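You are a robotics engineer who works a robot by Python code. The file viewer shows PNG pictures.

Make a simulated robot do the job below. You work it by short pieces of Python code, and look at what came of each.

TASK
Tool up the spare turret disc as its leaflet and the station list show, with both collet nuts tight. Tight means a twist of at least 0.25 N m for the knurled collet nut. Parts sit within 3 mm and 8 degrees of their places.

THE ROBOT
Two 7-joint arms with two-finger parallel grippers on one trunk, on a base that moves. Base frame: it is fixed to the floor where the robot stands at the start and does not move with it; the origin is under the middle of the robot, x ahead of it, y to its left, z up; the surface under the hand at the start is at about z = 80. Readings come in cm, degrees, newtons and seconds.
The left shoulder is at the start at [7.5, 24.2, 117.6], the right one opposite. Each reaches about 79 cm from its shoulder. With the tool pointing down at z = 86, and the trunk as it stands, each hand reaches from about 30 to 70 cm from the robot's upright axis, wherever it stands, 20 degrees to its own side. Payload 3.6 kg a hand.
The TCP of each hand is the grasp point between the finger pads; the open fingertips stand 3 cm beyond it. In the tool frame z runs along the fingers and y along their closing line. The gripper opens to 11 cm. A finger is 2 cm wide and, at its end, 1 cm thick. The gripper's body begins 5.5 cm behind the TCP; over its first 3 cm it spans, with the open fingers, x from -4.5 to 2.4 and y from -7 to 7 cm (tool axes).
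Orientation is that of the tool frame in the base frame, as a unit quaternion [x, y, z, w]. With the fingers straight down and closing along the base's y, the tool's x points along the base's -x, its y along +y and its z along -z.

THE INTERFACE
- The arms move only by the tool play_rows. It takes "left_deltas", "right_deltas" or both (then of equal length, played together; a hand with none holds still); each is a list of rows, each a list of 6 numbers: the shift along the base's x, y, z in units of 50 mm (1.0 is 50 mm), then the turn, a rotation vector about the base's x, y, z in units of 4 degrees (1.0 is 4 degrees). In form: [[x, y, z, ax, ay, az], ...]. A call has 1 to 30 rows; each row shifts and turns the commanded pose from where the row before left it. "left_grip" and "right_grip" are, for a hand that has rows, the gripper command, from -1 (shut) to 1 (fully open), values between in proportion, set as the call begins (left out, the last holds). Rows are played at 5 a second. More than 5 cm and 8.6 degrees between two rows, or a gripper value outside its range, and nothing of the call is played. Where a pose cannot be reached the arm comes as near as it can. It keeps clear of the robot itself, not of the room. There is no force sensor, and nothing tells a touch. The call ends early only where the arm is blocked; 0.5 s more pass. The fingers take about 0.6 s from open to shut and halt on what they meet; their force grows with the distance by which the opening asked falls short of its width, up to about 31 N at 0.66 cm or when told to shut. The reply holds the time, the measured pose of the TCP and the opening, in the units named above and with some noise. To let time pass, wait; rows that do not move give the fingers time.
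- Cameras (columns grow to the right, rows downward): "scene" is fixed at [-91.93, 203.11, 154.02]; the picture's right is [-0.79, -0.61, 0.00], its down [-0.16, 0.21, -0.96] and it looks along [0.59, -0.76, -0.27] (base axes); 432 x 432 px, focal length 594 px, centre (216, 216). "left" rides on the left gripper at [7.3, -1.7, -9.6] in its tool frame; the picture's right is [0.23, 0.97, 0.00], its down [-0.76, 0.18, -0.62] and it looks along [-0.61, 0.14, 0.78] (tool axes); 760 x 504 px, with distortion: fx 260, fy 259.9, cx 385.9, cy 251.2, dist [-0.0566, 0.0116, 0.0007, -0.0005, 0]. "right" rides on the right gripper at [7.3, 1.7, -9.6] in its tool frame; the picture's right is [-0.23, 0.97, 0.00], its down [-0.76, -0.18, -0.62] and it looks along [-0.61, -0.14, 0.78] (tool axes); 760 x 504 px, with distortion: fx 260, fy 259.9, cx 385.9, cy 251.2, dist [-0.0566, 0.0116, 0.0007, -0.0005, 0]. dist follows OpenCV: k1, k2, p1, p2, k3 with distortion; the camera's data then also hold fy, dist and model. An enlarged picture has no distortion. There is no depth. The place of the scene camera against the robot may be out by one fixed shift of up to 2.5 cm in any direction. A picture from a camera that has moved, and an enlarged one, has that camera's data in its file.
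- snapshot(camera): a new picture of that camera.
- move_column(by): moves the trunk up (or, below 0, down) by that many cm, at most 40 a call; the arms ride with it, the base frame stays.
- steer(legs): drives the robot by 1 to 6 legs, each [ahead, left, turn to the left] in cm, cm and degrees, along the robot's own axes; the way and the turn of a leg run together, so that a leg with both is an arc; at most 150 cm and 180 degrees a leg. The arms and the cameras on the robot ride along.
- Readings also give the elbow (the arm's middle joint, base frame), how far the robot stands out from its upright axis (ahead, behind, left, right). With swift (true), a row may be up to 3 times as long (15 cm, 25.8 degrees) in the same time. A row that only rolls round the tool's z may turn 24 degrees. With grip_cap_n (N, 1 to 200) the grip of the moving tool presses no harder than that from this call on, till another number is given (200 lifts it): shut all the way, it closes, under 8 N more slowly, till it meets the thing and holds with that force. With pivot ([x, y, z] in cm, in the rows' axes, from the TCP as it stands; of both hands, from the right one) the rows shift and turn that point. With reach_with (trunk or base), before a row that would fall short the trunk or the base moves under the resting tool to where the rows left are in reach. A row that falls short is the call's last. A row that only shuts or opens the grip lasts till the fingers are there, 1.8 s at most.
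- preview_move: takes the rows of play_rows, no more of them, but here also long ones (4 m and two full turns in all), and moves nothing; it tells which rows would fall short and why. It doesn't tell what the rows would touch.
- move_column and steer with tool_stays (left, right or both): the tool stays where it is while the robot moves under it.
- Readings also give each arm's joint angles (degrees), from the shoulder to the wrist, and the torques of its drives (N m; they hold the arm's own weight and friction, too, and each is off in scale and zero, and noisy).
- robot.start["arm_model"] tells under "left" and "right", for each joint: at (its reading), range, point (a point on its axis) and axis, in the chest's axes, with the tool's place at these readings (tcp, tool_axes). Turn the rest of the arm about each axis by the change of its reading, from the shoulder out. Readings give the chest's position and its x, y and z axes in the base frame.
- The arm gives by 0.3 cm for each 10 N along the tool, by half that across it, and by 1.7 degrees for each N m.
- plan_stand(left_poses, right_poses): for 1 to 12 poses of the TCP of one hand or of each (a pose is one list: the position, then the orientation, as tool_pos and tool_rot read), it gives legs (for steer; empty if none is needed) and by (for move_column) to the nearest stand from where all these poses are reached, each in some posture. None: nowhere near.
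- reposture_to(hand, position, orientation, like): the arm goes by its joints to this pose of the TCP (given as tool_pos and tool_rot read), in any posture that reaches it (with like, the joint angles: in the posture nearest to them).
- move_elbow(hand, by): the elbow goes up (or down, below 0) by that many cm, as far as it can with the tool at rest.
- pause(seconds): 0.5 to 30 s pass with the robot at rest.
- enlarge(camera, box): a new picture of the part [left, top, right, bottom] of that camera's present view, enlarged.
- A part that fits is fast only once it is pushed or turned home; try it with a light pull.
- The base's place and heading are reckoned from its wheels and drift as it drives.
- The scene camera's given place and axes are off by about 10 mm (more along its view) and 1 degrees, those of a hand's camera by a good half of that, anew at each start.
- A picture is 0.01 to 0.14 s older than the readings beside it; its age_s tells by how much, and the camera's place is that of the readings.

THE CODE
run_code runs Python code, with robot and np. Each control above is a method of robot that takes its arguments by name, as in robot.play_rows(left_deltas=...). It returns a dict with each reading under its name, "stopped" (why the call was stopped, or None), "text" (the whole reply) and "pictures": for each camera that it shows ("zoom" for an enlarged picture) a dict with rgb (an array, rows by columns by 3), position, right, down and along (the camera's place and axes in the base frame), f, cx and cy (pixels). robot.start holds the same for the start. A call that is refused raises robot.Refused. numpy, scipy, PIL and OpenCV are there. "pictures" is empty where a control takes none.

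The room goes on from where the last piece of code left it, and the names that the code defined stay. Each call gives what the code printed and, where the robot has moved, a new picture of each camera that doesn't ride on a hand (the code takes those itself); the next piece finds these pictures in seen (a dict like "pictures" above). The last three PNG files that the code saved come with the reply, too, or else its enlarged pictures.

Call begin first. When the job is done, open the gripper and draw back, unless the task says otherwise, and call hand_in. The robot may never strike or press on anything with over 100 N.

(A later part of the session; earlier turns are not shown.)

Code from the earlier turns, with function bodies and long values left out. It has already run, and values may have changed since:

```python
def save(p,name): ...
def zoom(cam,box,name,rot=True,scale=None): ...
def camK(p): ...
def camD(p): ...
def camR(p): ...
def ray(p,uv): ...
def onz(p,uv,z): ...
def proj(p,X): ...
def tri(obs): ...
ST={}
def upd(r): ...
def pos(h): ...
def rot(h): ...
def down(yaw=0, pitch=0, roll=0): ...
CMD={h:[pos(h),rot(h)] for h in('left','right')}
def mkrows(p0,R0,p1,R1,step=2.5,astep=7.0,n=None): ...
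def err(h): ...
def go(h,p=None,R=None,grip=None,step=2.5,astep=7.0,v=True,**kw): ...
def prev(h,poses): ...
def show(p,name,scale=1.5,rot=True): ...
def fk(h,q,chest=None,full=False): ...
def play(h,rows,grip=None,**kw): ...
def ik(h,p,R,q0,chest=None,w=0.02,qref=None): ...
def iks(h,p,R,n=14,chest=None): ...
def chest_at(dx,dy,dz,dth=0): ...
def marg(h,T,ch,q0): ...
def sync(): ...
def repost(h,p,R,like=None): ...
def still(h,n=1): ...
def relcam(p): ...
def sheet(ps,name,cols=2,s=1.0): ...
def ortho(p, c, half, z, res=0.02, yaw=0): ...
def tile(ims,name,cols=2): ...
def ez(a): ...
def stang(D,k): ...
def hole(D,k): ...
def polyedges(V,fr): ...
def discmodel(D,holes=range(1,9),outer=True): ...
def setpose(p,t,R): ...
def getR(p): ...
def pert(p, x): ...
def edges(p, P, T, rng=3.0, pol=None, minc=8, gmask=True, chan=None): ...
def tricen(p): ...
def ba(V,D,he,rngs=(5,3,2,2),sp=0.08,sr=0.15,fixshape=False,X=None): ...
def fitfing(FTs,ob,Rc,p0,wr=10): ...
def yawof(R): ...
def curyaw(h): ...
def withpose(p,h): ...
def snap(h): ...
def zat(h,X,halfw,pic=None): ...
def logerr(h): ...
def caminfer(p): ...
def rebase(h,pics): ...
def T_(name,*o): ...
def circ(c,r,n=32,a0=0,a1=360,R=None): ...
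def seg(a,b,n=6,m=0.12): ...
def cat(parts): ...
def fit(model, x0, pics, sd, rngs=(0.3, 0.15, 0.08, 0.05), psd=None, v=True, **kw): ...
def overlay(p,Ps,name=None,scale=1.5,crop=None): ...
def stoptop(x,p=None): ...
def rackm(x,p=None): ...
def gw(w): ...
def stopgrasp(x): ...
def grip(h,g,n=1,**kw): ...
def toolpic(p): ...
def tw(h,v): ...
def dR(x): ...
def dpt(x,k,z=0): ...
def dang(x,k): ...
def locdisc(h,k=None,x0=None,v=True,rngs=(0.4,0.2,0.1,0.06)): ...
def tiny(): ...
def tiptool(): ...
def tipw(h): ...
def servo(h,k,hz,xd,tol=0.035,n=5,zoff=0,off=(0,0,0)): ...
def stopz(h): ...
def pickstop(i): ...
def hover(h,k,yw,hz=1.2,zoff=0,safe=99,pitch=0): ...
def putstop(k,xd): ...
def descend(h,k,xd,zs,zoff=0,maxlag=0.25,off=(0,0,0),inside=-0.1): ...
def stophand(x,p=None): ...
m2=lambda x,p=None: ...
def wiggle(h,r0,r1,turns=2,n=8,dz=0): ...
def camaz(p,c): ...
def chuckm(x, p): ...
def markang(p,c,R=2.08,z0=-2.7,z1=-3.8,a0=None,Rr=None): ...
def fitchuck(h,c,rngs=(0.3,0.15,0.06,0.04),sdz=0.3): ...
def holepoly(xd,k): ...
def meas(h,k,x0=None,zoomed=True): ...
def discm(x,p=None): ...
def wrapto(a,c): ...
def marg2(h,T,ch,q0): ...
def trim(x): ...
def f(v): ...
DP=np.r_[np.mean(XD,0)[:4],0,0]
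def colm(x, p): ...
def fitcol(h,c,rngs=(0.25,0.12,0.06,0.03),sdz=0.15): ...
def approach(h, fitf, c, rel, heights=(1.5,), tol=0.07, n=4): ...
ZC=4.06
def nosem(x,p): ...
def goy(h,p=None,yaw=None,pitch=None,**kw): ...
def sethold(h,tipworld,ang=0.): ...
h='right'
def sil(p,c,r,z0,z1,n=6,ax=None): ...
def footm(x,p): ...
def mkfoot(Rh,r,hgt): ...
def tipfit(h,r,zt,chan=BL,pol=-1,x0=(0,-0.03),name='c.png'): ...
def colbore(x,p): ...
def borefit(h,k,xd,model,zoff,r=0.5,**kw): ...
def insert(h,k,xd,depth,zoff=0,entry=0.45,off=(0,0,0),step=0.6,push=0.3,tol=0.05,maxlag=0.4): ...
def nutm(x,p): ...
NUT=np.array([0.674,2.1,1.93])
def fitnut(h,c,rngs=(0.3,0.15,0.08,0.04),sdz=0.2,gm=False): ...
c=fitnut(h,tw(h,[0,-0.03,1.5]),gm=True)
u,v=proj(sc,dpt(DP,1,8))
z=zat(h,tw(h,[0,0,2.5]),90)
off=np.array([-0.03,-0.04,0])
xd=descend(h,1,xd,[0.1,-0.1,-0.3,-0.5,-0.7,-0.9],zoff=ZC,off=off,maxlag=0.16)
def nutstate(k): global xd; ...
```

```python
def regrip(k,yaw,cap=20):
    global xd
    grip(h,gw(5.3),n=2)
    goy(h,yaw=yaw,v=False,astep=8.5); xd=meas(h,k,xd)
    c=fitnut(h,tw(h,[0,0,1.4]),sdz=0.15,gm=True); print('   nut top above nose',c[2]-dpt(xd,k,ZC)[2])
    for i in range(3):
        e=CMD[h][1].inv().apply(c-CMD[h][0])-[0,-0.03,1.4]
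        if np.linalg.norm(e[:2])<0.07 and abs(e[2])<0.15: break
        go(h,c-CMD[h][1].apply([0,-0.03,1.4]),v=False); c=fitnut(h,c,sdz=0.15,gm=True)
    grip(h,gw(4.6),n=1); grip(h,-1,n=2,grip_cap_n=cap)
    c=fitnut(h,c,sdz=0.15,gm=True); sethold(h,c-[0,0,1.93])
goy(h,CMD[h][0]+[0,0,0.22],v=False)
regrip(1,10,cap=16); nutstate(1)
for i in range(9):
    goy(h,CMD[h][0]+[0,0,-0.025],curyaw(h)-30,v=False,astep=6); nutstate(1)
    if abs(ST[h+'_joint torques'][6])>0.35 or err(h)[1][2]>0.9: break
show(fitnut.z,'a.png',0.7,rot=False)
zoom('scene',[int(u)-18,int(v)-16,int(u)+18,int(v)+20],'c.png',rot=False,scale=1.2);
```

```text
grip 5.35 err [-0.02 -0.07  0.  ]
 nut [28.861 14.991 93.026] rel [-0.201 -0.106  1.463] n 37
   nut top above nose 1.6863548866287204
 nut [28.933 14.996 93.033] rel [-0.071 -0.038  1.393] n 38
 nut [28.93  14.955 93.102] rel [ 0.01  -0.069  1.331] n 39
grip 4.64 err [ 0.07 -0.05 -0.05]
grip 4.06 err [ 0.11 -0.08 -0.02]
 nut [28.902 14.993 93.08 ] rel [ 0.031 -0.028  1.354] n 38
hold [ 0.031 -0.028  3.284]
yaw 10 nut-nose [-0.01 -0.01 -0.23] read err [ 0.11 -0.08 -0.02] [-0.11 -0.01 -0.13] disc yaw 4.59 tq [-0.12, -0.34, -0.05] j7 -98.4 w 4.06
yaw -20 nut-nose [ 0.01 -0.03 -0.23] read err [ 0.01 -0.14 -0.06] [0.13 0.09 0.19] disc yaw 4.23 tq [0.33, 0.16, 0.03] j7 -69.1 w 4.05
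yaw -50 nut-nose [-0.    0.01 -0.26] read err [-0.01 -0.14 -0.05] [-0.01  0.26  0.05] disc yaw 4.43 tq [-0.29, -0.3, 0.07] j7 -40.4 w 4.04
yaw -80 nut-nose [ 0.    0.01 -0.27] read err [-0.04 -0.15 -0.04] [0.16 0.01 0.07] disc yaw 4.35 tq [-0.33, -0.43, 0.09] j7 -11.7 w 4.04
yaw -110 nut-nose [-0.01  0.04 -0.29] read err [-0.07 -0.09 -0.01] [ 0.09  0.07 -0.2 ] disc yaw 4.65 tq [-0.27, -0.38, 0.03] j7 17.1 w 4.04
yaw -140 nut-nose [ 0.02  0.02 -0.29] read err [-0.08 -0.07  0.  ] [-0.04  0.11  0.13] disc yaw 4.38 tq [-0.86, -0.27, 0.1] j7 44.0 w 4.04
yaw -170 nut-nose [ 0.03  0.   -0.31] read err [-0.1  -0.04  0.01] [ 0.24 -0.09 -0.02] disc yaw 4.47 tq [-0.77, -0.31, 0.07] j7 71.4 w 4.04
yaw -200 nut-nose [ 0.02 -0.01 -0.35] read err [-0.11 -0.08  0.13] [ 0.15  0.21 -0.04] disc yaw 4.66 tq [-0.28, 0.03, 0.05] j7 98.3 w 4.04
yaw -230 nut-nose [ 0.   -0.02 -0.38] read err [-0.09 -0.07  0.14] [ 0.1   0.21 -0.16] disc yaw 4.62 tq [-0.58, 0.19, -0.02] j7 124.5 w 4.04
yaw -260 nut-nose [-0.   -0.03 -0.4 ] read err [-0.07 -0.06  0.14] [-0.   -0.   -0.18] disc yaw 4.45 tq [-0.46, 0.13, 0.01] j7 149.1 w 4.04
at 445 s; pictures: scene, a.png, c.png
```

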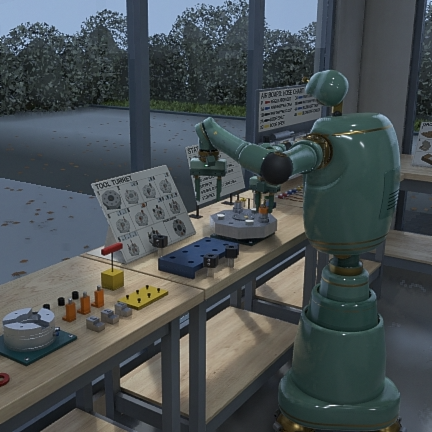

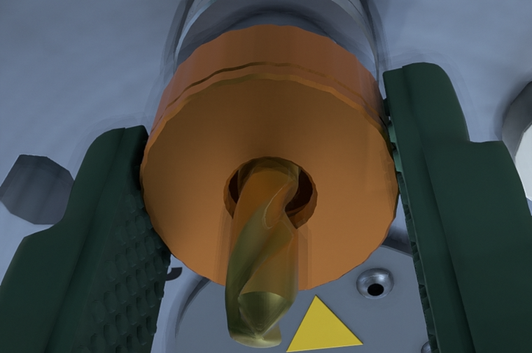

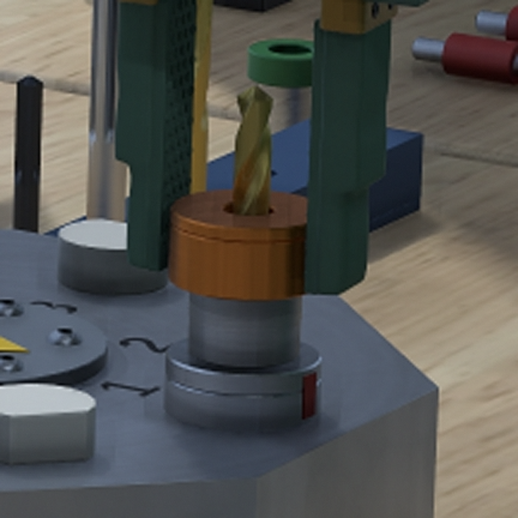

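```python
def tq7(n=4):
    t=[]
    for i in range(n): play(h,[[0]*6]); t.append(ST[h+'_joint torques'][6])
    return np.array(t)
def stroke(k,y0=10,y1=-260,d=30,cap=16):
    goy(h,CMD[h][0]+[0,0,max(0,err(h)[0][2])*0.5],v=False)
    regrip(k,y0,cap=cap)
    while curyaw(h)>y1+1:
        goy(h,CMD[h][0]+[0,0,-0.2*d/360],curyaw(h)-d,v=False,astep=6); e=nutstate(k)
        if abs(ST[h+'_joint torques'][6])>0.24 or err(h)[1][2]>0.7:
            t=tq7(); print('   torque',t)
            if abs(t.mean())>0.17: return True
    return False
done=stroke(1)
if not done: done=stroke(1)
print(done)
zoom('scene',[int(u)-18,int(v)-16,int(u)+18,int(v)+20],'c.png',rot=False,scale=1.2);
```

```text
grip 5.26 err [ 0.14 -0.19 -0.15]
 nut [28.945 15.061 93.164] rel [-0.023  0.032  1.115] n 39
   nut top above nose 1.5837943123769946
 nut [28.916 15.082 93.183] rel [ 0.024 -0.004  1.381] n 37
grip 4.74 err [ 0.   -0.32 -0.28]
grip 4.06 err [ 0.03 -0.27 -0.21]
 nut [28.925 15.069 93.155] rel [ 0.018 -0.018  1.408] n 37
hold [ 0.018 -0.018  3.338]
yaw -20 nut-nose [ 0.03 -0.02 -0.36] read err [ 0.03 -0.31 -0.22] [-0.09  0.13 -0.04] disc yaw 4.37 tq [-0.19, -0.22, 0.06] j7 -69.4 w 4.02
yaw -50 nut-nose [ 0.03 -0.02 -0.4 ] read err [ 0.07 -0.05 -0.11] [0.04 0.36 0.35] disc yaw 4.07 tq [-0.42, -0.31, 0.04] j7 -40.7 w 4.02
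yaw -80 nut-nose [ 0.02 -0.01 -0.38] read err [ 0.02 -0.04 -0.09] [-0.18  0.15  0.14] disc yaw 4.36 tq [-0.44, -0.91, 0.0] j7 -11.5 w 4.02
yaw -110 nut-nose [-0.02  0.01 -0.4 ] read err [-0.1  -0.17 -0.06] [-0.25 -0.04  0.05] disc yaw 4.49 tq [-0.73, -0.78, -0.04] j7 16.6 w 4.02
yaw -140 nut-nose [-0.   -0.01 -0.4 ] read err [-0.13 -0.17 -0.06] [-0.11 -0.04  0.24] disc yaw 4.28 tq [-0.7, -0.37, 0.05] j7 44.4 w 4.02
yaw -170 nut-nose [-0.02 -0.01 -0.42] read err [-0.14 -0.13 -0.05] [-0.02  0.23  0.1 ] disc yaw 4.47 tq [-1.11, -0.6, 0.05] j7 71.8 w 4.02
yaw -200 nut-nose [-0.02  0.   -0.45] read err [-0.11 -0.1  -0.24] [ 0.02  0.11 -0.04] disc yaw 4.55 tq [-0.74, -0.29, 0.03] j7 98.9 w 4.04
yaw -230 nut-nose [-0.02  0.02 -0.46] read err [-0.08 -0.07 -0.23] [-0.  -0.   0.2] disc yaw 4.22 tq [-0.93, 0.08, 0.04] j7 124.8 w 4.05
yaw -260 nut-nose [-0.01  0.03 -0.5 ] read err [ 0.06 -0.04 -0.2 ] [-0.1   0.23  0.46] disc yaw 3.95 tq [-0.85, -0.28, 0.03] j7 149.4 w 4.05
grip 5.26 err [ 0.12 -0.   -0.06]
 nut [28.942 14.996 92.897] rel [ 0.014 -0.094  1.517] n 41
   nut top above nose 1.4599419225827575
grip 4.76 err [-0.12 -0.06 -0.07]
grip 4.04 err [ 0.05 -0.13 -0.15]
 nut [28.911 15.063 92.877] rel [ 0.033 -0.022  1.537] n 36
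hold [ 0.033 -0.022  3.467]
yaw -20 nut-nose [ 0.02 -0.   -0.46] read err [ 0.05 -0.16 -0.15] [-0.21  0.15  0.19] disc yaw 4.23 tq [-0.29, -0.72, 0.1] j7 -69.5 w 4.05
yaw -50 nut-nose [ 0.02  0.01 -0.48] read err [ 0.04 -0.21 -0.  ] [-0.46  0.09  0.2 ] disc yaw 4.15 tq [-0.62, -0.91, 0.08] j7 -40.5 w 4.05
yaw -80 nut-nose [ 0.02  0.   -0.49] read err [ 0.01 -0.24  0.01] [-0.1   0.24  0.23] disc yaw 4.14 tq [-0.54, -0.46, -0.02] j7 -11.5 w 4.05
yaw -110 nut-nose [-0.01  0.01 -0.52] read err [ 0.01 -0.2   0.  ] [0.03 0.16 0.3 ] disc yaw 4.14 tq [-0.63, -0.33, 0.05] j7 17.1 w 4.05
yaw -140 nut-nose [-0.    0.01 -0.51] read err [-0.02 -0.15  0.01] [-0.04  0.11  0.24] disc yaw 4.18 tq [-1.25, -0.81, -0.01] j7 44.7 w 4.05
yaw -170 nut-nose [-0.   -0.01 -0.53] read err [-0.06 -0.06  0.02] [0.1  0.12 0.44] disc yaw 4.08 tq [-0.71, -0.18, 0.02] j7 72.3 w 4.05
yaw -200 nut-nose [-0.01  0.   -0.56] read err [-0.05 -0.01  0.02] [0.13 0.09 0.19] disc yaw 4.23 tq [-0.61, -0.19, 0.07] j7 99.4 w 4.05
yaw -230 nut-nose [-0.02 -0.01 -0.58] read err [ 0.   -0.14  0.01] [0.15 0.06 0.31] disc yaw 4.19 tq [-0.37, 0.43, 0.13] j7 124.7 w 4.05
yaw -260 nut-nose [-0.01 -0.02 -0.6 ] read err [ 0.04 -0.14  0.02] [0.24 0.1  0.14] disc yaw 4.23 tq [-0.56, 0.32, 0.05] j7 150.3 w 4.06
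False
at 490 s; pictures: scene, c.png
```

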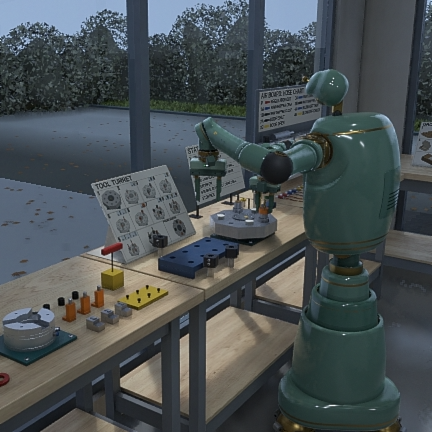

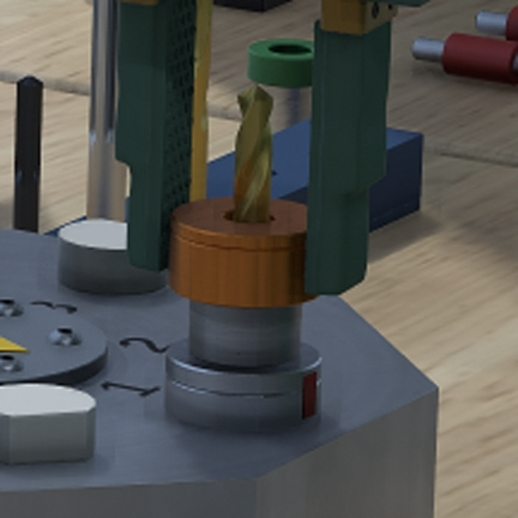

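```python
done=stroke(1)
if not done: done=stroke(1)
print(done)
zoom('scene',[int(u)-18,int(v)-16,int(u)+18,int(v)+20],'c.png',rot=False,scale=1.2);
```

```text
grip 5.23 err [ 0.11 -0.04  0.16]
 nut [28.877 15.02  92.593] rel [ 0.074 -0.058  1.679] n 39
   nut top above nose 1.3413600160479149
 nut [28.944 15.069 92.56 ] rel [-0.074  0.006  1.433] n 37
 nut [28.887 15.025 92.55 ] rel [ 0.063 -0.064  1.409] n 42
 nut [28.849 14.985 92.55 ] rel [ 0.045 -0.063  1.401] n 39
grip 4.73 err [ 0.21 -0.1   0.34]
grip 4.08 err [ 0.18 -0.12  0.3 ]
 nut [28.942 15.042 92.527] rel [-0.057 -0.022  1.423] n 38
hold [-0.057 -0.022  3.353]
yaw -20 nut-nose [ 0.03 -0.01 -0.6 ] read err [ 0.18 -0.13  0.31] [0.04 0.23 0.19] disc yaw 4.22 tq [-0.21, -0.27, 0.05] j7 -69.1 w 4.08
yaw -50 nut-nose [ 0.03 -0.02 -0.62] read err [ 0.12 -0.02  0.19] [0.05 0.1  0.1 ] disc yaw 4.27 tq [-0.38, -0.06, 0.09] j7 -39.9 w 4.08
yaw -80 nut-nose [ 0.02 -0.01 -0.62] read err [ 0.11 -0.02  0.2 ] [0.24 0.1  0.39] disc yaw 4.05 tq [-0.29, -0.19, 0.01] j7 -11.1 w 4.05
yaw -110 nut-nose [-0.01  0.   -0.65] read err [ 0.1  -0.02  0.2 ] [0.25 0.04 0.21] disc yaw 4.32 tq [-0.43, -0.32, 0.06] j7 17.0 w 4.05
yaw -140 nut-nose [-0.01 -0.01 -0.65] read err [ 0.09 -0.01  0.2 ] [ 0.15 -0.07  0.13] disc yaw 4.34 tq [-0.29, -0.21, 0.07] j7 45.0 w 4.06
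yaw -170 nut-nose [-0.02 -0.02 -0.67] read err [ 0.09 -0.01  0.21] [ 0.01 -0.11  0.21] disc yaw 4.32 tq [-0.55, -0.03, 0.06] j7 72.5 w 4.06
yaw -200 nut-nose [-0.03  0.01 -0.7 ] read err [ 0.01 -0.14  0.22] [-0.   -0.    0.19] disc yaw 4.36 tq [-0.8, -0.59, 0.07] j7 99.4 w 4.06
yaw -230 nut-nose [-0.03  0.02 -0.72] read err [ 0.01 -0.14  0.21] [ 0.06 -0.15  0.31] disc yaw 4.27 tq [-0.3, -0.12, 0.02] j7 125.1 w 4.06
yaw -260 nut-nose [-0.02  0.03 -0.74] read err [ 0.02 -0.13  0.22] [-0.25  0.06  0.14] disc yaw 4.18 tq [-0.33, -0.3, 0.05] j7 150.5 w 4.06
grip 5.23 err [ 0.14 -0.04  0.19]
 nut [28.938 15.011 92.424] rel [-0.047 -0.052  1.486] n 41
   nut top above nose 1.253487235518179
grip 4.73 err [ 0.02 -0.17  0.25]
grip 4.05 err [ 0.06 -0.18  0.22]
 nut [28.954 15.051 92.386] rel [-0.07  -0.016  1.524] n 38
hold [-0.07  -0.016  3.454]
yaw -20 nut-nose [ 0.03 -0.   -0.69] read err [ 0.07 -0.17  0.23] [-0.21  0.15  0.3 ] disc yaw 4.09 tq [-0.33, -0.32, 0.12] j7 -69.0 w 4.05
yaw -50 nut-nose [ 0.03  0.   -0.71] read err [ 0.09 -0.09  0.27] [-0.21  0.1   0.35] disc yaw 4.17 tq [-0.29, -0.29, 0.07] j7 -40.0 w 4.05
yaw -80 nut-nose [ 0.02  0.01 -0.71] read err [ 0.09 -0.09  0.28] [-0.18  0.15  0.46] disc yaw 3.97 tq [-0.38, -0.23, 0.03] j7 -11.5 w 4.05
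yaw -110 nut-nose [ 0.01  0.01 -0.74] read err [ 0.1  -0.11  0.29] [ 0.   -0.    0.37] disc yaw 4.12 tq [-0.53, 0.02, -0.01] j7 16.9 w 4.05
yaw -140 nut-nose [ 0.01 -0.01 -0.74] read err [ 0.1  -0.11  0.28] [ 0.   -0.    0.24] disc yaw 4.24 tq [-0.98, -0.26, 0.09] j7 45.1 w 4.05
yaw -170 nut-nose [-0.01 -0.02 -0.75] read err [ 0.1  -0.11  0.29] [0.09 0.24 0.21] disc yaw 4.15 tq [-0.45, 0.06, 0.01] j7 72.6 w 4.05
yaw -200 nut-nose [-0.02 -0.   -0.79] read err [ 0.06 -0.    0.29] [0.13 0.09 0.55] disc yaw 3.98 tq [-0.37, -0.29, 0.01] j7 99.5 w 4.05
yaw -230 nut-nose [-0.03  0.01 -0.8 ] read err [ 0.05 -0.    0.29] [-0.05 -0.1   0.35] disc yaw 3.96 tq [-0.47, -0.27, 0.08] j7 125.2 w 4.05
yaw -260 nut-nose [-0.02  0.03 -0.82] read err [ 0.05 -0.    0.31] [-0.16 -0.01  0.87] disc yaw 3.48 tq [-0.44, -0.31, 0.2] j7 150.3 w 4.05
   torque [0.21 0.1  0.11 0.1 ]
False
at 536 s; pictures: scene, c.png
```

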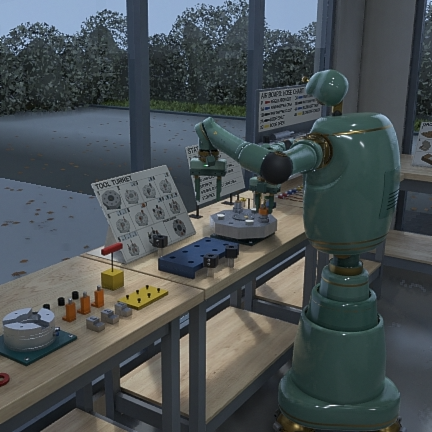

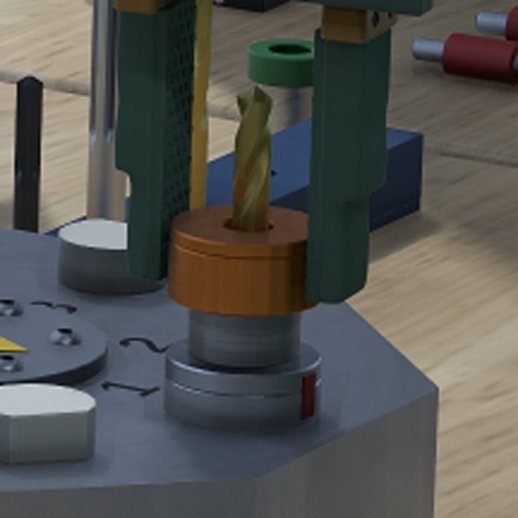

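```python
goy(h,CMD[h][0]+[0,0,0.1],curyaw(h)+0.5,v=False)
regrip(1,-120,cap=30); print('zero',tq7(6)); nutstate(1)
def tighten(k,target=0.48,d=4,n=25):
    for i in range(n):
        goy(h,yaw=curyaw(h)-d,v=False); nutstate(k); t=tq7(5); print('      torque %.2f'%t.mean(),t)
        if t.mean()>target: return True
    return False
print(tighten(1,n=12))
zoom('scene',[int(u)-18,int(v)-16,int(u)+18,int(v)+20],'c.png',rot=False,scale=1.2);
```

```text
grip 5.24 err [ 0.22 -0.15  0.31]
 nut [28.734 14.991 92.197] rel [-0.129 -0.097  1.663] n 30
   nut top above nose 1.1801747348782214
 nut [28.704 14.973 92.201] rel [-0.03  -0.046  1.396] n 27
grip 4.75 err [ 0.22 -0.22  0.44]
grip 4.13 err [ 0.21 -0.2   0.44]
 nut [28.74  14.966 92.136] rel [-0.018 -0.012  1.461] n 35
hold [-0.018 -0.012  3.391]
zero [-0.02 -0.06  0.01  0.04  0.   -0.03]
yaw -120 nut-nose [ 0.02  0.02 -0.74] read err [ 0.21 -0.2   0.44] [0.04 0.16 0.41] disc yaw 4.10 tq [-0.21, -0.35, -0.03] j7 26.3 w 4.13
yaw -124 nut-nose [ 0.03  0.02 -0.74] read err [ 0.21 -0.19  0.44] [-0.05  0.1   0.87] disc yaw 3.66 tq [-0.33, -0.14, 0.26] j7 29.7 w 4.13
      torque 0.15 [0.23 0.16 0.17 0.08 0.11]
yaw -128 nut-nose [ 0.03  0.02 -0.74] read err [ 0.22 -0.19  0.44] [ 0.   -0.    0.98] disc yaw 3.53 tq [-0.33, -0.19, 0.31] j7 33.2 w 4.13
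      torque 0.17 [0.29 0.19 0.2  0.04 0.14]
yaw -132 nut-nose [ 0.03  0.01 -0.75] read err [ 0.22 -0.19  0.44] [-0.05  0.1   1.44] disc yaw 3.16 tq [-0.25, -0.09, 0.38] j7 36.8 w 4.13
      torque 0.18 [0.22 0.21 0.17 0.15 0.13]
yaw -136 nut-nose [ 0.03  0.01 -0.75] read err [ 0.21 -0.2   0.44] [-0.04  0.11  1.18] disc yaw 3.34 tq [0.22, 0.16, 0.38] j7 40.7 w 4.13
      torque 0.20 [0.32 0.19 0.19 0.2  0.11]
yaw -140 nut-nose [ 0.03  0.   -0.75] read err [ 0.21 -0.2   0.44] [-0.04  0.11  1.22] disc yaw 3.24 tq [0.37, 0.34, 0.35] j7 44.3 w 4.13
      torque 0.22 [0.32 0.23 0.22 0.19 0.15]
yaw -144 nut-nose [ 0.03 -0.   -0.75] read err [ 0.21 -0.2   0.44] [-0.04  0.11  1.09] disc yaw 3.41 tq [-0.01, 0.07, 0.42] j7 48.1 w 4.13
      torque 0.20 [0.21 0.24 0.17 0.21 0.15]
yaw -148 nut-nose [-0.02 -0.03 -0.75] read err [-0.02 -0.06  0.45] [ 0.   -0.    1.24] disc yaw 3.15 tq [0.18, 0.07, 0.4] j7 51.8 w 4.16
      torque 0.23 [0.28 0.27 0.21 0.18 0.2 ]
yaw -152 nut-nose [-0.08 -0.08 -0.75] read err [ 0.03 -0.14  0.43] [-0.03  0.11  1.32] disc yaw 3.30 tq [0.1, 0.17, 0.33] j7 55.8 w 4.16
      torque 0.17 [0.28 0.18 0.07 0.11 0.23]
yaw -156 nut-nose [-0.08 -0.06 -0.76] read err [ 0.04 -0.11  0.43] [-0.02  0.11  0.96] disc yaw 3.45 tq [-0.03, 0.08, 0.16] j7 59.6 w 4.15
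      torque 0.14 [0.19 0.16 0.12 0.13 0.1 ]
yaw -160 nut-nose [-0.14 -0.08 -0.76] read err [-0.01 -0.12  0.43] [ 0.   -0.    0.62] disc yaw 3.77 tq [-0.27, 0.14, 0.05] j7 63.5 w 4.09
      torque 0.00 [ 0.01  0.02  0.03 -0.02 -0.03]
yaw -164 nut-nose [-0.06 -0.04 -0.76] read err [ 0.07 -0.09  0.42] [-0.02  0.11  0.91] disc yaw 3.64 tq [0.06, 0.42, 0.25] j7 66.8 w 4.07
      torque 0.16 [0.2  0.18 0.13 0.18 0.13]
yaw -168 nut-nose [-0.07 -0.05 -0.77] read err [ 0.06 -0.1   0.42] [-0.02  0.23  1.44] disc yaw 3.01 tq [0.21, 0.7, 0.42] j7 70.0 w 4.05
      torque 0.33 [0.44 0.36 0.3  0.25 0.29]
False
at 570 s; pictures: scene, c.png
```

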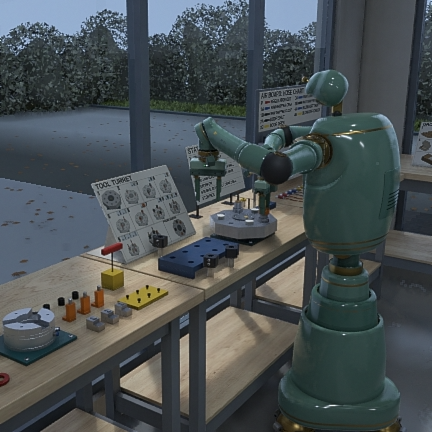

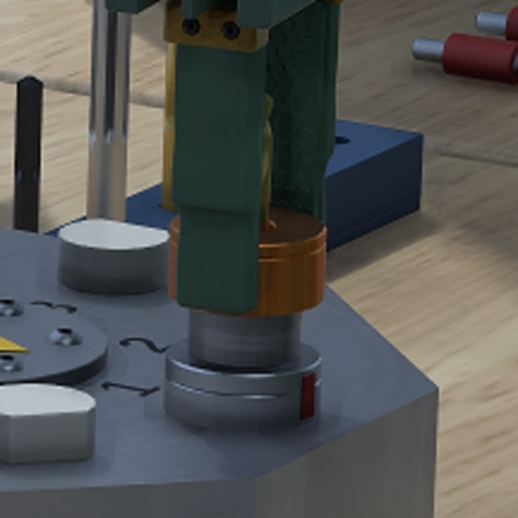

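```python
grip(h,-1,n=1,grip_cap_n=200)
def nutimg():
    z=zat(h,tw(h,[0,0,2.0]),80); xq=meas(h,1,xd); c=dpt(xq,1,ZC+1.17); return ortho(z,c[:2],2.6,c[2],0.012,yaw=xq[3])
ims=[nutimg()]
for i in range(6):
    goy(h,yaw=curyaw(h)-4,v=False); t0=ST[h+'_joint torques'][6]; nutstate(1); t=tq7(2); print('      torque',t)
    if i%3==2: ims.append(nutimg())
tile(ims,'a.png',3)
```

```text
grip 4.05 err [ 0.06 -0.1   0.42]
yaw -172 nut-nose [-0.08 -0.04 -0.77] read err [ 0.05 -0.09  0.42] [0.11 0.12 1.29] disc yaw 3.21 tq [0.56, 0.67, 0.48] j7 74.1 w 4.05
      torque [0.35 0.23]
yaw -176 nut-nose [-0.08 -0.03 -0.78] read err [ 0.07 -0.11  0.37] [ 0.12 -0.11  1.39] disc yaw 3.07 tq [0.42, 0.39, 0.52] j7 77.6 w 4.05
      torque [0.38 0.29]
yaw -180 nut-nose [-0.08 -0.02 -0.78] read err [ 0.07 -0.1   0.37] [ 0.11 -0.11  1.38] disc yaw 3.02 tq [0.52, 0.83, 0.48] j7 81.2 w 4.05
      torque [0.36 0.34]
yaw -184 nut-nose [-0.09 -0.01 -0.78] read err [ 0.06 -0.09  0.37] [ 0.11 -0.12  1.48] disc yaw 2.92 tq [0.46, 0.76, 0.51] j7 84.7 w 4.04
      torque [0.4  0.37]
yaw -188 nut-nose [-0.09 -0.   -0.78] read err [ 0.06 -0.09  0.37] [ 0.11 -0.12  1.81] disc yaw 2.54 tq [0.43, 1.04, 0.57] j7 88.0 w 4.04
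      torque [0.48 0.4 ]
yaw -192 nut-nose [-0.09 -0.   -0.78] read err [ 0.06 -0.08  0.37] [ 0.22 -0.14  1.67] disc yaw 2.73 tq [0.49, 0.85, 0.6] j7 91.8 w 4.06
      torque [0.49 0.41]
at 577 s; pictures: scene, a.png
```

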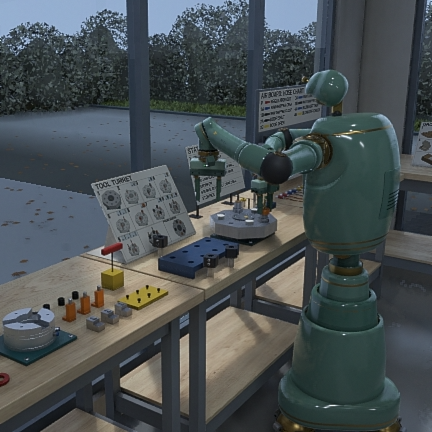

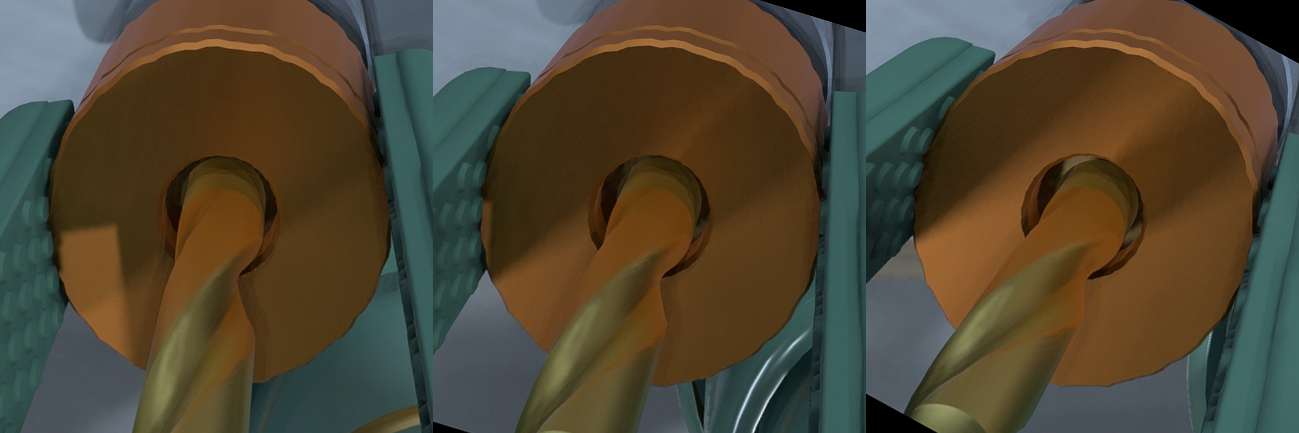

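```python
for d in(1.5,2,2,1.5):
    goy(h,yaw=curyaw(h)+d,v=False); nutstate(1)
    if ST[h+'_joint torques'][6]<-0.2: break
grip(h,gw(5.6),n=2); goy(h,CMD[h][0]*[1,1,0]+[0,0,102],step=1.5)
goy(h,[27,14.7,101],0,-15); play(h,[[0]*6])
xd,pics=locdisc(h,1)
z=zat(h,dpt(xd,1,1.5),63); c=dpt(xd,1,0)
fl=lambda x,p: cat([circ(np.array(x)+[0,0,0.07],2.1,20,camaz(p,x)-75,camaz(p,x)+75),circ(np.array(x)+[0,0,1.62],2.1,20,camaz(p,x)-85,camaz(p,x)+85)])
c2=fit(fl,c,[z],[.2,.2,0],rngs=(0.12,0.06,0.03)); print(c2-c)
print(markang(z,c2,2.14,1.3,0.3).T,dang(xd,1)); overlay(z,[fl(c2,z)[0]],'a.png',1)
```

```text
yaw -190 nut-nose [-0.1  -0.   -0.78] read err [ 0.06 -0.08  0.37] [ 0.22 -0.14  0.4 ] disc yaw 4.18 tq [0.52, 0.42, -0.07] j7 91.7 w 4.05
yaw -188 nut-nose [-0.11 -0.01 -0.78] read err [ 0.05 -0.1   0.37] [ 0.22 -0.13  0.01] disc yaw 4.65 tq [0.45, 0.43, -0.16] j7 90.3 w 4.05
yaw -186 nut-nose [-0.12 -0.02 -0.78] read err [ 0.03 -0.12  0.37] [ 0.34 -0.13  0.08] disc yaw 4.47 tq [0.45, 0.35, -0.05] j7 88.4 w 4.03
yaw -185 nut-nose [-0.12 -0.02 -0.78] read err [ 0.04 -0.11  0.37] [ 0.22 -0.12  0.3 ] disc yaw 4.26 tq [0.29, 0.32, -0.17] j7 86.9 w 4.03
grip 5.64 err [ 0.06 -0.2   0.3 ]
right at [ 28.82  14.78 102.65] yaw -185.0 err [ 0.06 -0.2   0.65] [ 0.23 -0.01  0.3 ] w 5.64 q [ 102    0  -88  109 -122  110   84] t 581.1
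STOPPED None
time_s: 586.2
left_tool_pos: [23.98, 56.06, 107.92]
left_tool_rot: [0.499, 0.867, 0.001, -0.002]
left_width: 5.38
left_joint angles: [99.7, 102.6, -75.7, 121.1, 145.6, -130.9, 2.1]
left_joint torques: [3.86, 0.24, 7.13, 0.48, 0.14, 0.05, 0.0]
left_elbow: [-3.53, 60.06, 119.51]
right_tool_pos: [27.15, 14.59, 101.54]
right_tool_rot: [0.023, 0.992, -0.004, 0.128]
right_width: 5.64
right_joint angles: [122.7, -8.3, -102.9, 116.4, -112.2, 88.7, -75.8]
right_joint torques: [10.22, 4.57, 5.82, -1.11, -0.21, -0.15, -0.09]
right_elbow: [34.18, -8.91, 131.03]
right hand out of reach, approached as far as the arm can: row 24 (row 24: the arm would meet the robot's body; short by 0.0 cm and 3.0 degrees)
right joints allow a turn about the tool's z of: [280.0, 0.0]
trunk travel left (down, up): [-30.8, 45.5]
robot x, y, heading: [-1.98, 4.71, 4.9]
stands out: [42.7, 29.0, 61.4, 30.2]
chest position: [3.26, 5.15, 119.42]
chest axes: [[0.9861, 0.0862, -0.1418], [-0.0871, 0.9962, -0.0002], [0.1412, 0.0126, 0.9899]]
Traceback (most recent call last):
  File "code83", line 6, in <module>
    goy(h,[27,14.7,101],0,-15); play(h,[[0]*6])
    ~~~^^^^^^^^^^^^^^^^^^^^^^^
  File "code63", line 7, in goy
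    return _goy(h,p,yaw,PITCH[h],**kw)
  File "code20", line 20, in goy
    YAW[h]=y0+(ST[h+'_joint angles'][6]-j7)*J7S[h]; curyaw(h); print(r['text']); raise RuntimeError('move ended short')
                                                                                 ^^^^^^^^^^^^^^^^^^^^^^^^^^^^^^^^^^^^^^
RuntimeError: move ended short
at 586 s; pictures: scene, 1412_zoom.png, 1415_zoom.png, 1418_zoom.png
```

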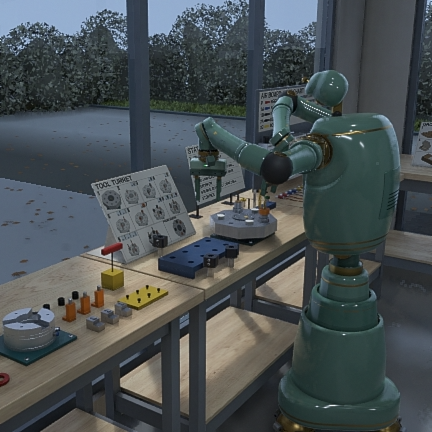

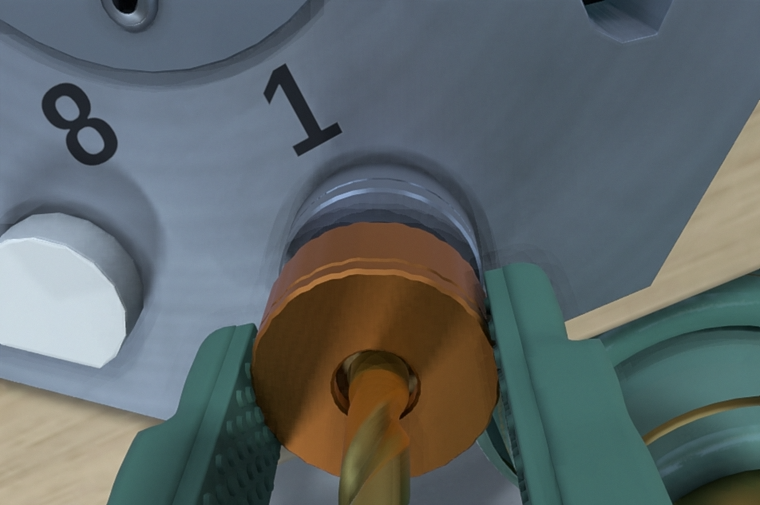

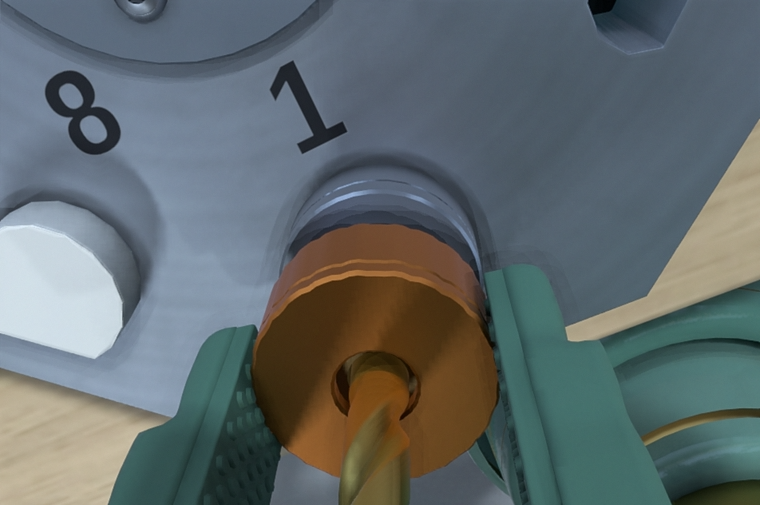

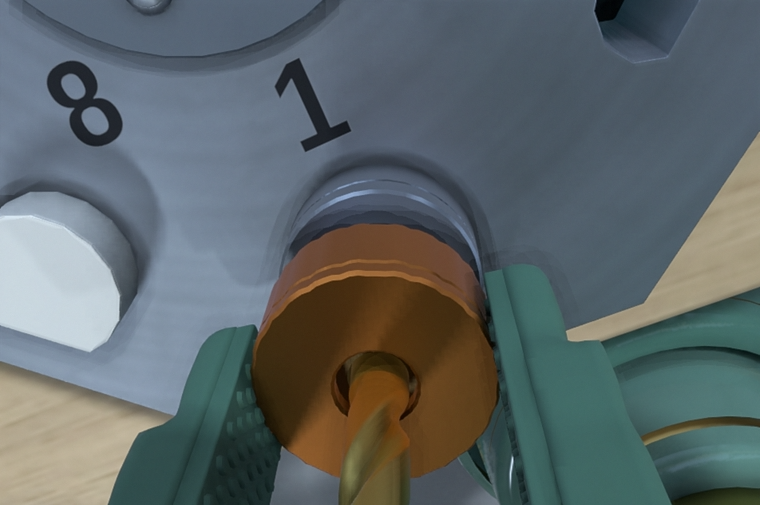

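```python
play(h,[[0]*6]); print(curyaw(h))
fl=lambda x,p: cat([circ(np.array(x)+[0,0,0.07],2.1,20,camaz(p,x)-75,camaz(p,x)+75),circ(np.array(x)+[0,0,1.62],2.1,20,camaz(p,x)-85,camaz(p,x)+85)])
def markcheck(k):
    xq,pics=locdisc(h,k); z=zat(h,dpt(xq,k,1.5),63); c=dpt(xq,k,0)
    c2=fit(fl,c,[z],[.2,.2,0],rngs=(0.12,0.06,0.03),gmask=False); print(c2-c)
    m=markang(z,c2,2.14,1.3,0.3); print(m.T,'off by',wrapto(np.median(m[:,0])-dang(xq,k),0)); overlay(z,[fl(c2,z)[0]],'a.png',1)
markcheck(1)
zoom('scene',[int(u)-18,int(v)-16,int(u)+18,int(v)+20],'c.png',rot=False,scale=1.2);
```

```text
-2.6715135275014887
fit [38.202 15.644 87.386  4.544 -0.087  0.09 ] sd [0.003 0.002 0.006 0.027 0.043 0.042] rms 0.86 n [(135, 186), (79, 186)]
fit [28.982 14.924 87.401] sd [0.003 0.002] rms 1.01 n [(32, 40)]
[-0.011  0.013  0.   ]
[[184.428 184.428 184.528 184.528 184.528]
 [ 15.6    15.6    15.4    15.4    15.4  ]] off by -0.016547407130531155
at 586 s; pictures: scene, a.png, c.png
```

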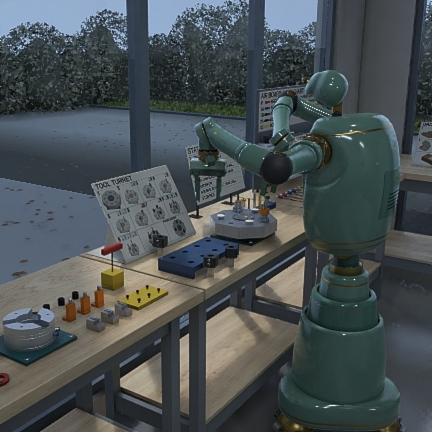

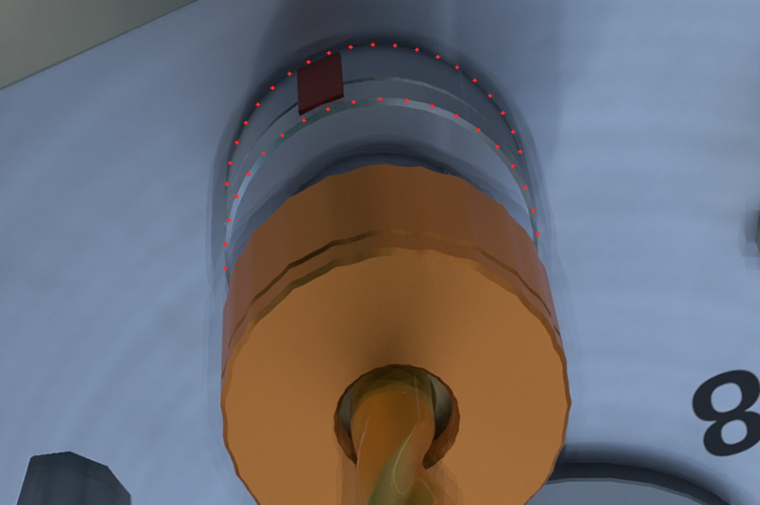

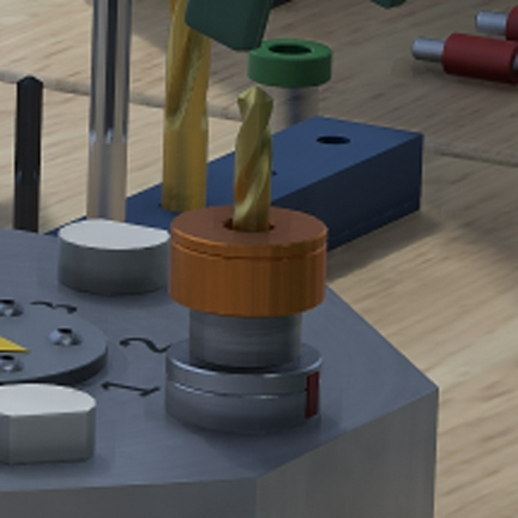

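```python
PS=[]
goy(h,[33,12,104],-10,0,grip=gw(6.0)); play(h,[[0]*6]); PS.append(snap(h))
for p in([45,0,103],[58,-10.4,100],[58,-10.4,92]):
    goy(h,p,-5,0); play(h,[[0]*6]); PS.append(snap(h))
rebase(h,PS)
c=fitnut(h,[57.8,-10.4,81.9],rngs=(0.6,0.3,0.15,0.08,0.04)); overlay(fitnut.z,[nutm(np.r_[c,NUT],fitnut.z)[0]],'a.png',0.7)
goy(h,[c[0],c[1],87],step=1.5); c=fitnut(h,c)
zoom('scene',[235,170,285,220],'c.png',rot=False,scale=1.5);
```

```text
right at [ 33.06  11.98 103.84] yaw -10.0 err [ 0.06 -0.02 -0.16] [-0.11  0.01 -0.1 ] w 5.92 q [ 118    5 -102  108  -99   89  -93] t 587.5
right at [ 44.97   0.17 103.04] yaw -5.0 err [-0.03  0.17  0.04] [ 0.01  0.23 -0.16] w 5.92 q [ 119   24 -111  102  -99   89 -124] t 589.7
right at [ 58.03 -10.46 100.14] yaw -5.0 err [ 0.03 -0.06  0.14] [ 0.01  0.23 -0.16] w 5.92 q [ 114   28 -117   74  -97   90 -156] t 591.8
right at [ 58.   -10.46  91.94] yaw -5.0 err [ 0.   -0.06 -0.06] [-0.1   0.23 -0.16] w 5.92 q [ 104   27 -118   72  -99   81 -152] t 593.2
rebase [ 0.005 -0.013 -0.073  0.031  0.088  0.182] sd [0.072 0.114 0.151 0.09  0.073 0.064]
 nut [ 57.904 -10.285  81.77 ] rel [ 0.096  0.124 10.157] n 45
right at [ 57.89 -10.22  87.02] yaw -5.2 err [-0.01  0.06  0.02] [-0.11  0.12 -0.09] w 5.92 q [  98   25 -118   68 -100   76 -151] t 594.8
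 nut [ 57.927 -10.421  81.815] rel [-0.035 -0.134  5.185] n 47
at 595 s; pictures: scene, a.png, c.png
```

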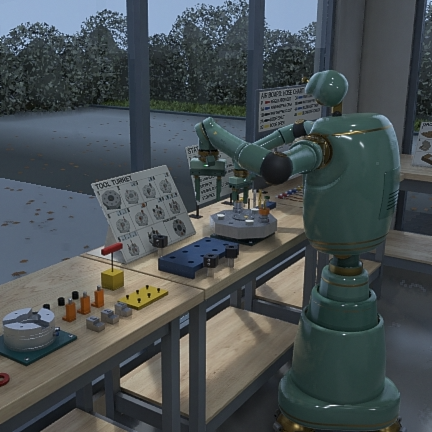

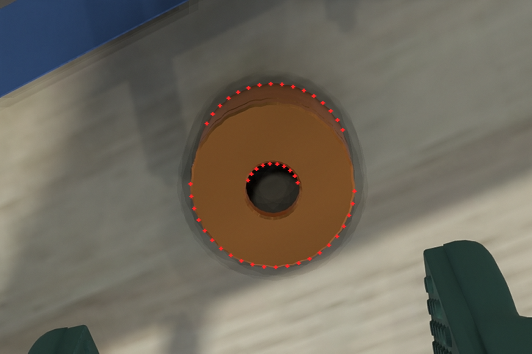

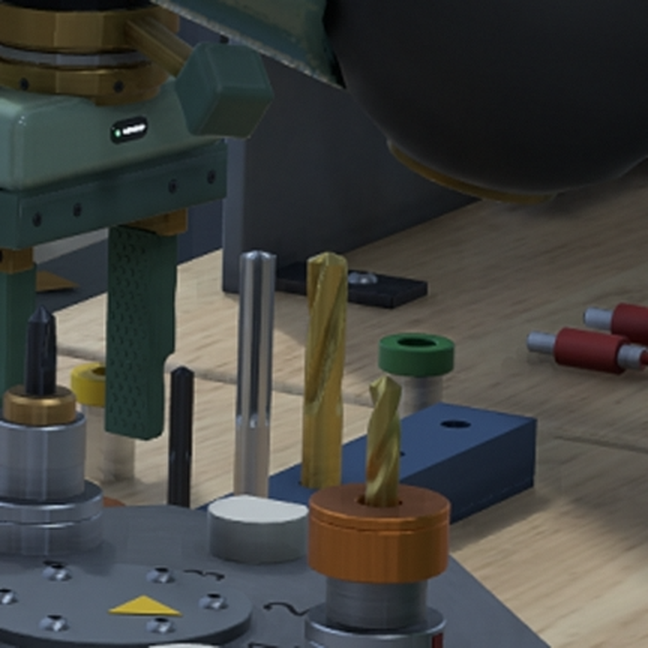

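```python
c=approach(h,fitnut,c,np.array([0,-0.03,1.5]),heights=(1.6,))
for i in range(3):
    e=CMD[h][1].inv().apply(c-CMD[h][0])
    if abs(e[0])<0.05: break
    go(h,c-CMD[h][1].apply([0,-0.03,1.5]),v=False); c=fitnut(h,c)
grip(h,gw(4.7),n=2); grip(h,-1,grip_cap_n=6); grip(h,-1,n=2,grip_cap_n=200)
goy(h,CMD[h][0]+[0,0,3],step=1,v=False); goy(h,CMD[h][0]*[1,1,0]+[0,0,102])
c=fitnut(h,tw(h,[0,-0.03,1.5]),gm=True); overlay(fitnut.z,[nutm(np.r_[c,NUT],fitnut.z)[0]],'a.png',0.7)
sethold(h,c-[0,0,1.93])
xd=hover(h,4,-10,hz=4.6,zoff=ZC,safe=102)
off=borefit(h,4,xd,fl,0.0,gmask=False)
u,v=proj(seen['scene'],dpt(DP,4,6)); zoom('scene',[int(u)-18,int(v)-22,int(u)+18,int(v)+14],'c.png',rot=False,scale=1.2);
```

```text
nut [ 57.892 -10.358  81.854] rel [0.041 0.03  3.061] n 43
 nut [ 57.801 -10.351  81.958] rel [ 0.091 -0.031  1.397] n 45
 nut [ 57.813 -10.26   81.944] rel [-0.004  0.061  1.514] n 47
 nut [ 57.8   -10.167  81.861] rel [0.022 0.062 1.582] n 47
 nut [ 57.811 -10.225  81.849] rel [-0.017 -0.087  1.512] n 46
grip 4.75 err [ 0.08 -0.15 -0.04]
grip 4.12 err [ 0.08 -0.1  -0.02]
grip 4.12 err [ 0.13 -0.12 -0.01]
right at [ 57.78 -10.07 101.66] yaw -5.2 err [-0.02  0.07 -0.34] [-0.11  0.12  0.02] w 4.12 q [ 115   28 -117   75  -97   92 -156] t 603.6
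 nut [ 57.841 -10.167 100.514] rel [-0.041 -0.026  1.486] n 44
hold [-0.041 -0.026  3.416]
right at [ 45.03   9.65 102.06] yaw -10.0 err [-0.03 -0.02  0.06] [ 0.   0.  -0.1] w 4.12 q [ 115    8 -108   88  -99   90 -117] t 606.0
fit [38.103 15.617 87.083  4.575  0.278 -0.081] sd [0.003 0.005 0.01  0.025 0.063 0.078] rms 0.85 n [(85, 186), (52, 186)]
hole-tip [ 0.03  -0.034 -4.763]
fit [45.15   9.615 87.063] sd [0.003 0.003] rms 0.73 n [(25, 40)]
bore off [ 0.014 -0.012  0.   ]
at 607 s; pictures: scene, b.png, a.png, c.png
```

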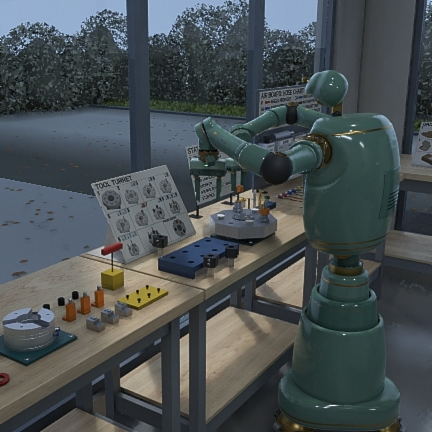

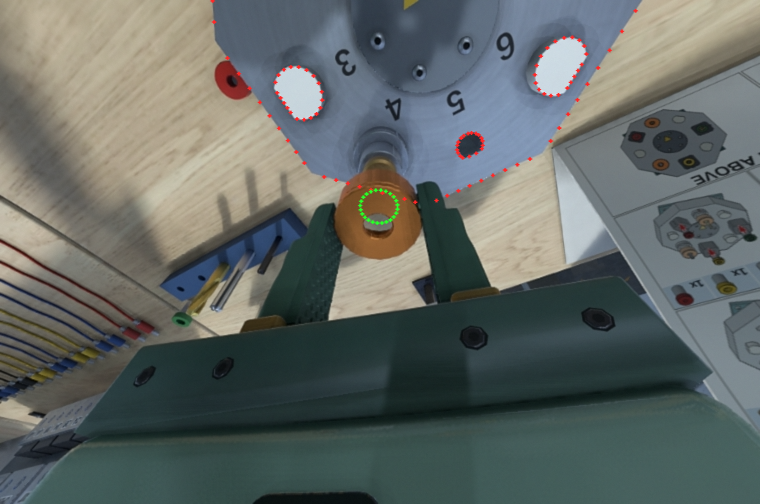

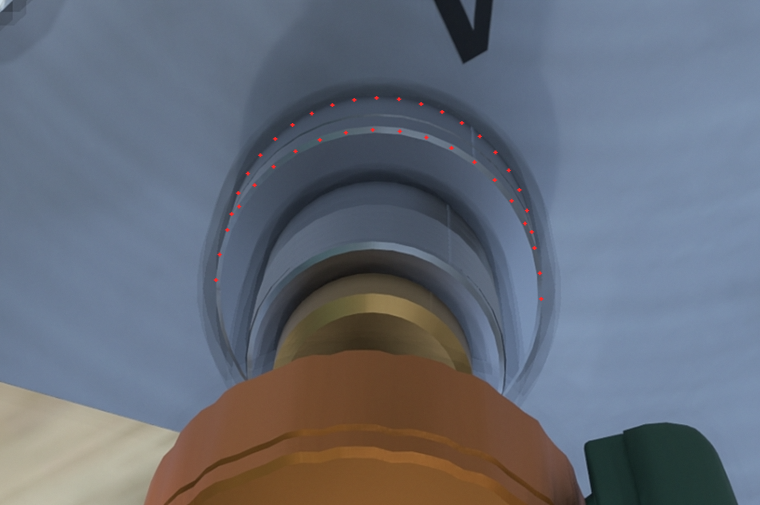

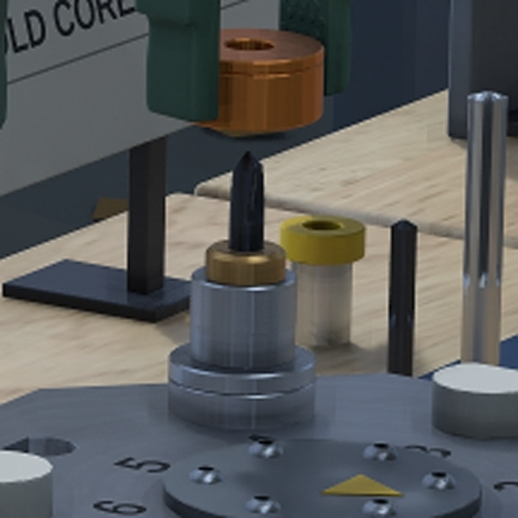

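```python
off=np.array([0.0,0.0,0])
xd=servo(h,4,2.8,xd,tol=0.05,n=3,zoff=ZC,off=off)
xd=descend(h,4,xd,[2.2,1.8,1.3,0.7,0.3,0.1,-0.1,-0.25,-0.4],zoff=ZC,off=off,maxlag=0.14)
e=nutstate(4); assert -0.35<e[2]<-0.1
for i in range(8):
    goy(h,CMD[h][0]+[0,0,-0.012],curyaw(h)-30,v=False,astep=6); nutstate(4)
    if abs(ST[h+'_joint torques'][6])>0.3: break
zoom('scene',[int(u)-18,int(v)-18,int(u)+18,int(v)+18],'c.png',rot=False,scale=1.2);
```

```text
servo left over [ 0.042 -0.027  0.165] yaw -30.44 tilt [ 0.26 -0.04]
  servo left over [0.015 0.106 0.036] yaw -30.44 tilt [ 0.24 -0.05]
  servo left over [ 0.007 -0.003  0.001] yaw -30.45 tilt [ 0.28 -0.09]
  cmd 2.20 tip-hole [ 0.05 -0.08  2.14] lag -0.06 read err [-0.1  -0.06 -0.07] w 4.12
  cmd 1.80 tip-hole [0.03 0.   1.72] lag -0.08 read err [ 0.05 -0.1  -0.02] w 4.12
  cmd 1.30 tip-hole [ 0.06 -0.01  1.22] lag -0.08 read err [-0.09 -0.14 -0.04] w 4.12
  cmd 0.70 tip-hole [-0.02  0.02  0.64] lag -0.06 read err [ 0.09 -0.    0.04] w 4.12
  cmd 0.30 tip-hole [-0.05  0.    0.28] lag -0.02 read err [0.06 0.03 0.04] w 4.12
  cmd 0.10 tip-hole [-0.04  0.01  0.08] lag -0.02 read err [ 0.01 -0.14 -0.05] w 4.12
  cmd -0.10 tip-hole [ 0.01  0.02 -0.17] lag -0.07 read err [-0.07  0.03 -0.06] w 4.12
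  cmd -0.25 tip-hole [ 0.01  0.01 -0.17] lag 0.08 read err [-0.07  0.03  0.08] w 4.12
  cmd -0.40 tip-hole [ 0.01  0.01 -0.17] lag 0.23 read err [-0.07  0.03  0.23] w 4.12
  held up
yaw -10 nut-nose [ 0.01  0.02 -0.17] read err [-0.07  0.03  0.23] [ 0.   0.  -0.1] disc yaw 4.57 tq [0.14, -0.11, -0.01] j7 -112.2 w 4.12
yaw -40 nut-nose [ 0.04  0.03 -0.2 ] read err [-0.06  0.05  0.23] [-0.11  0.04  0.01] disc yaw 4.49 tq [-0.14, -0.53, 0.07] j7 -82.8 w 4.12
yaw -70 nut-nose [ 0.03  0.   -0.24] read err [-0.07  0.03  0.23] [-0.07 -0.09  0.11] disc yaw 4.45 tq [-0.26, -0.46, 0.02] j7 -53.3 w 4.12
yaw -100 nut-nose [ 0.03  0.01 -0.25] read err [-0.07  0.07  0.23] [-0.32  0.03  0.02] disc yaw 4.47 tq [-0.22, -0.87, 0.04] j7 -23.9 w 4.12
yaw -130 nut-nose [ 0.06  0.06 -0.29] read err [0.06 0.   0.31] [-0.15  0.06  0.31] disc yaw 4.23 tq [-0.12, -0.43, 0.07] j7 5.1 w 4.03
yaw -160 nut-nose [ 0.08  0.02 -0.31] read err [ 0.08 -0.05  0.3 ] [-0.04  0.23  0.04] disc yaw 4.44 tq [0.05, 0.11, -0.01] j7 33.6 w 4.03
yaw -190 nut-nose [ 0.11  0.02 -0.33] read err [ 0.02 -0.04  0.28] [0.12 0.1  0.02] disc yaw 4.33 tq [-0.19, -0.44, 0.01] j7 62.1 w 4.03
yaw -220 nut-nose [ 0.09 -0.03 -0.32] read err [ 0.   -0.07  0.28] [-0.11  0.04  0.01] disc yaw 4.37 tq [-0.18, -0.45, 0.04] j7 90.5 w 4.03
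yaw -250 nut-nose [ 0.05 -0.05 -0.32] read err [ 0.05 -0.19  0.25] [0.16 0.03 0.04] disc yaw 4.26 tq [-0.21, -0.48, 0.0] j7 118.4 w 4.03
at 625 s; pictures: scene, c.png
```

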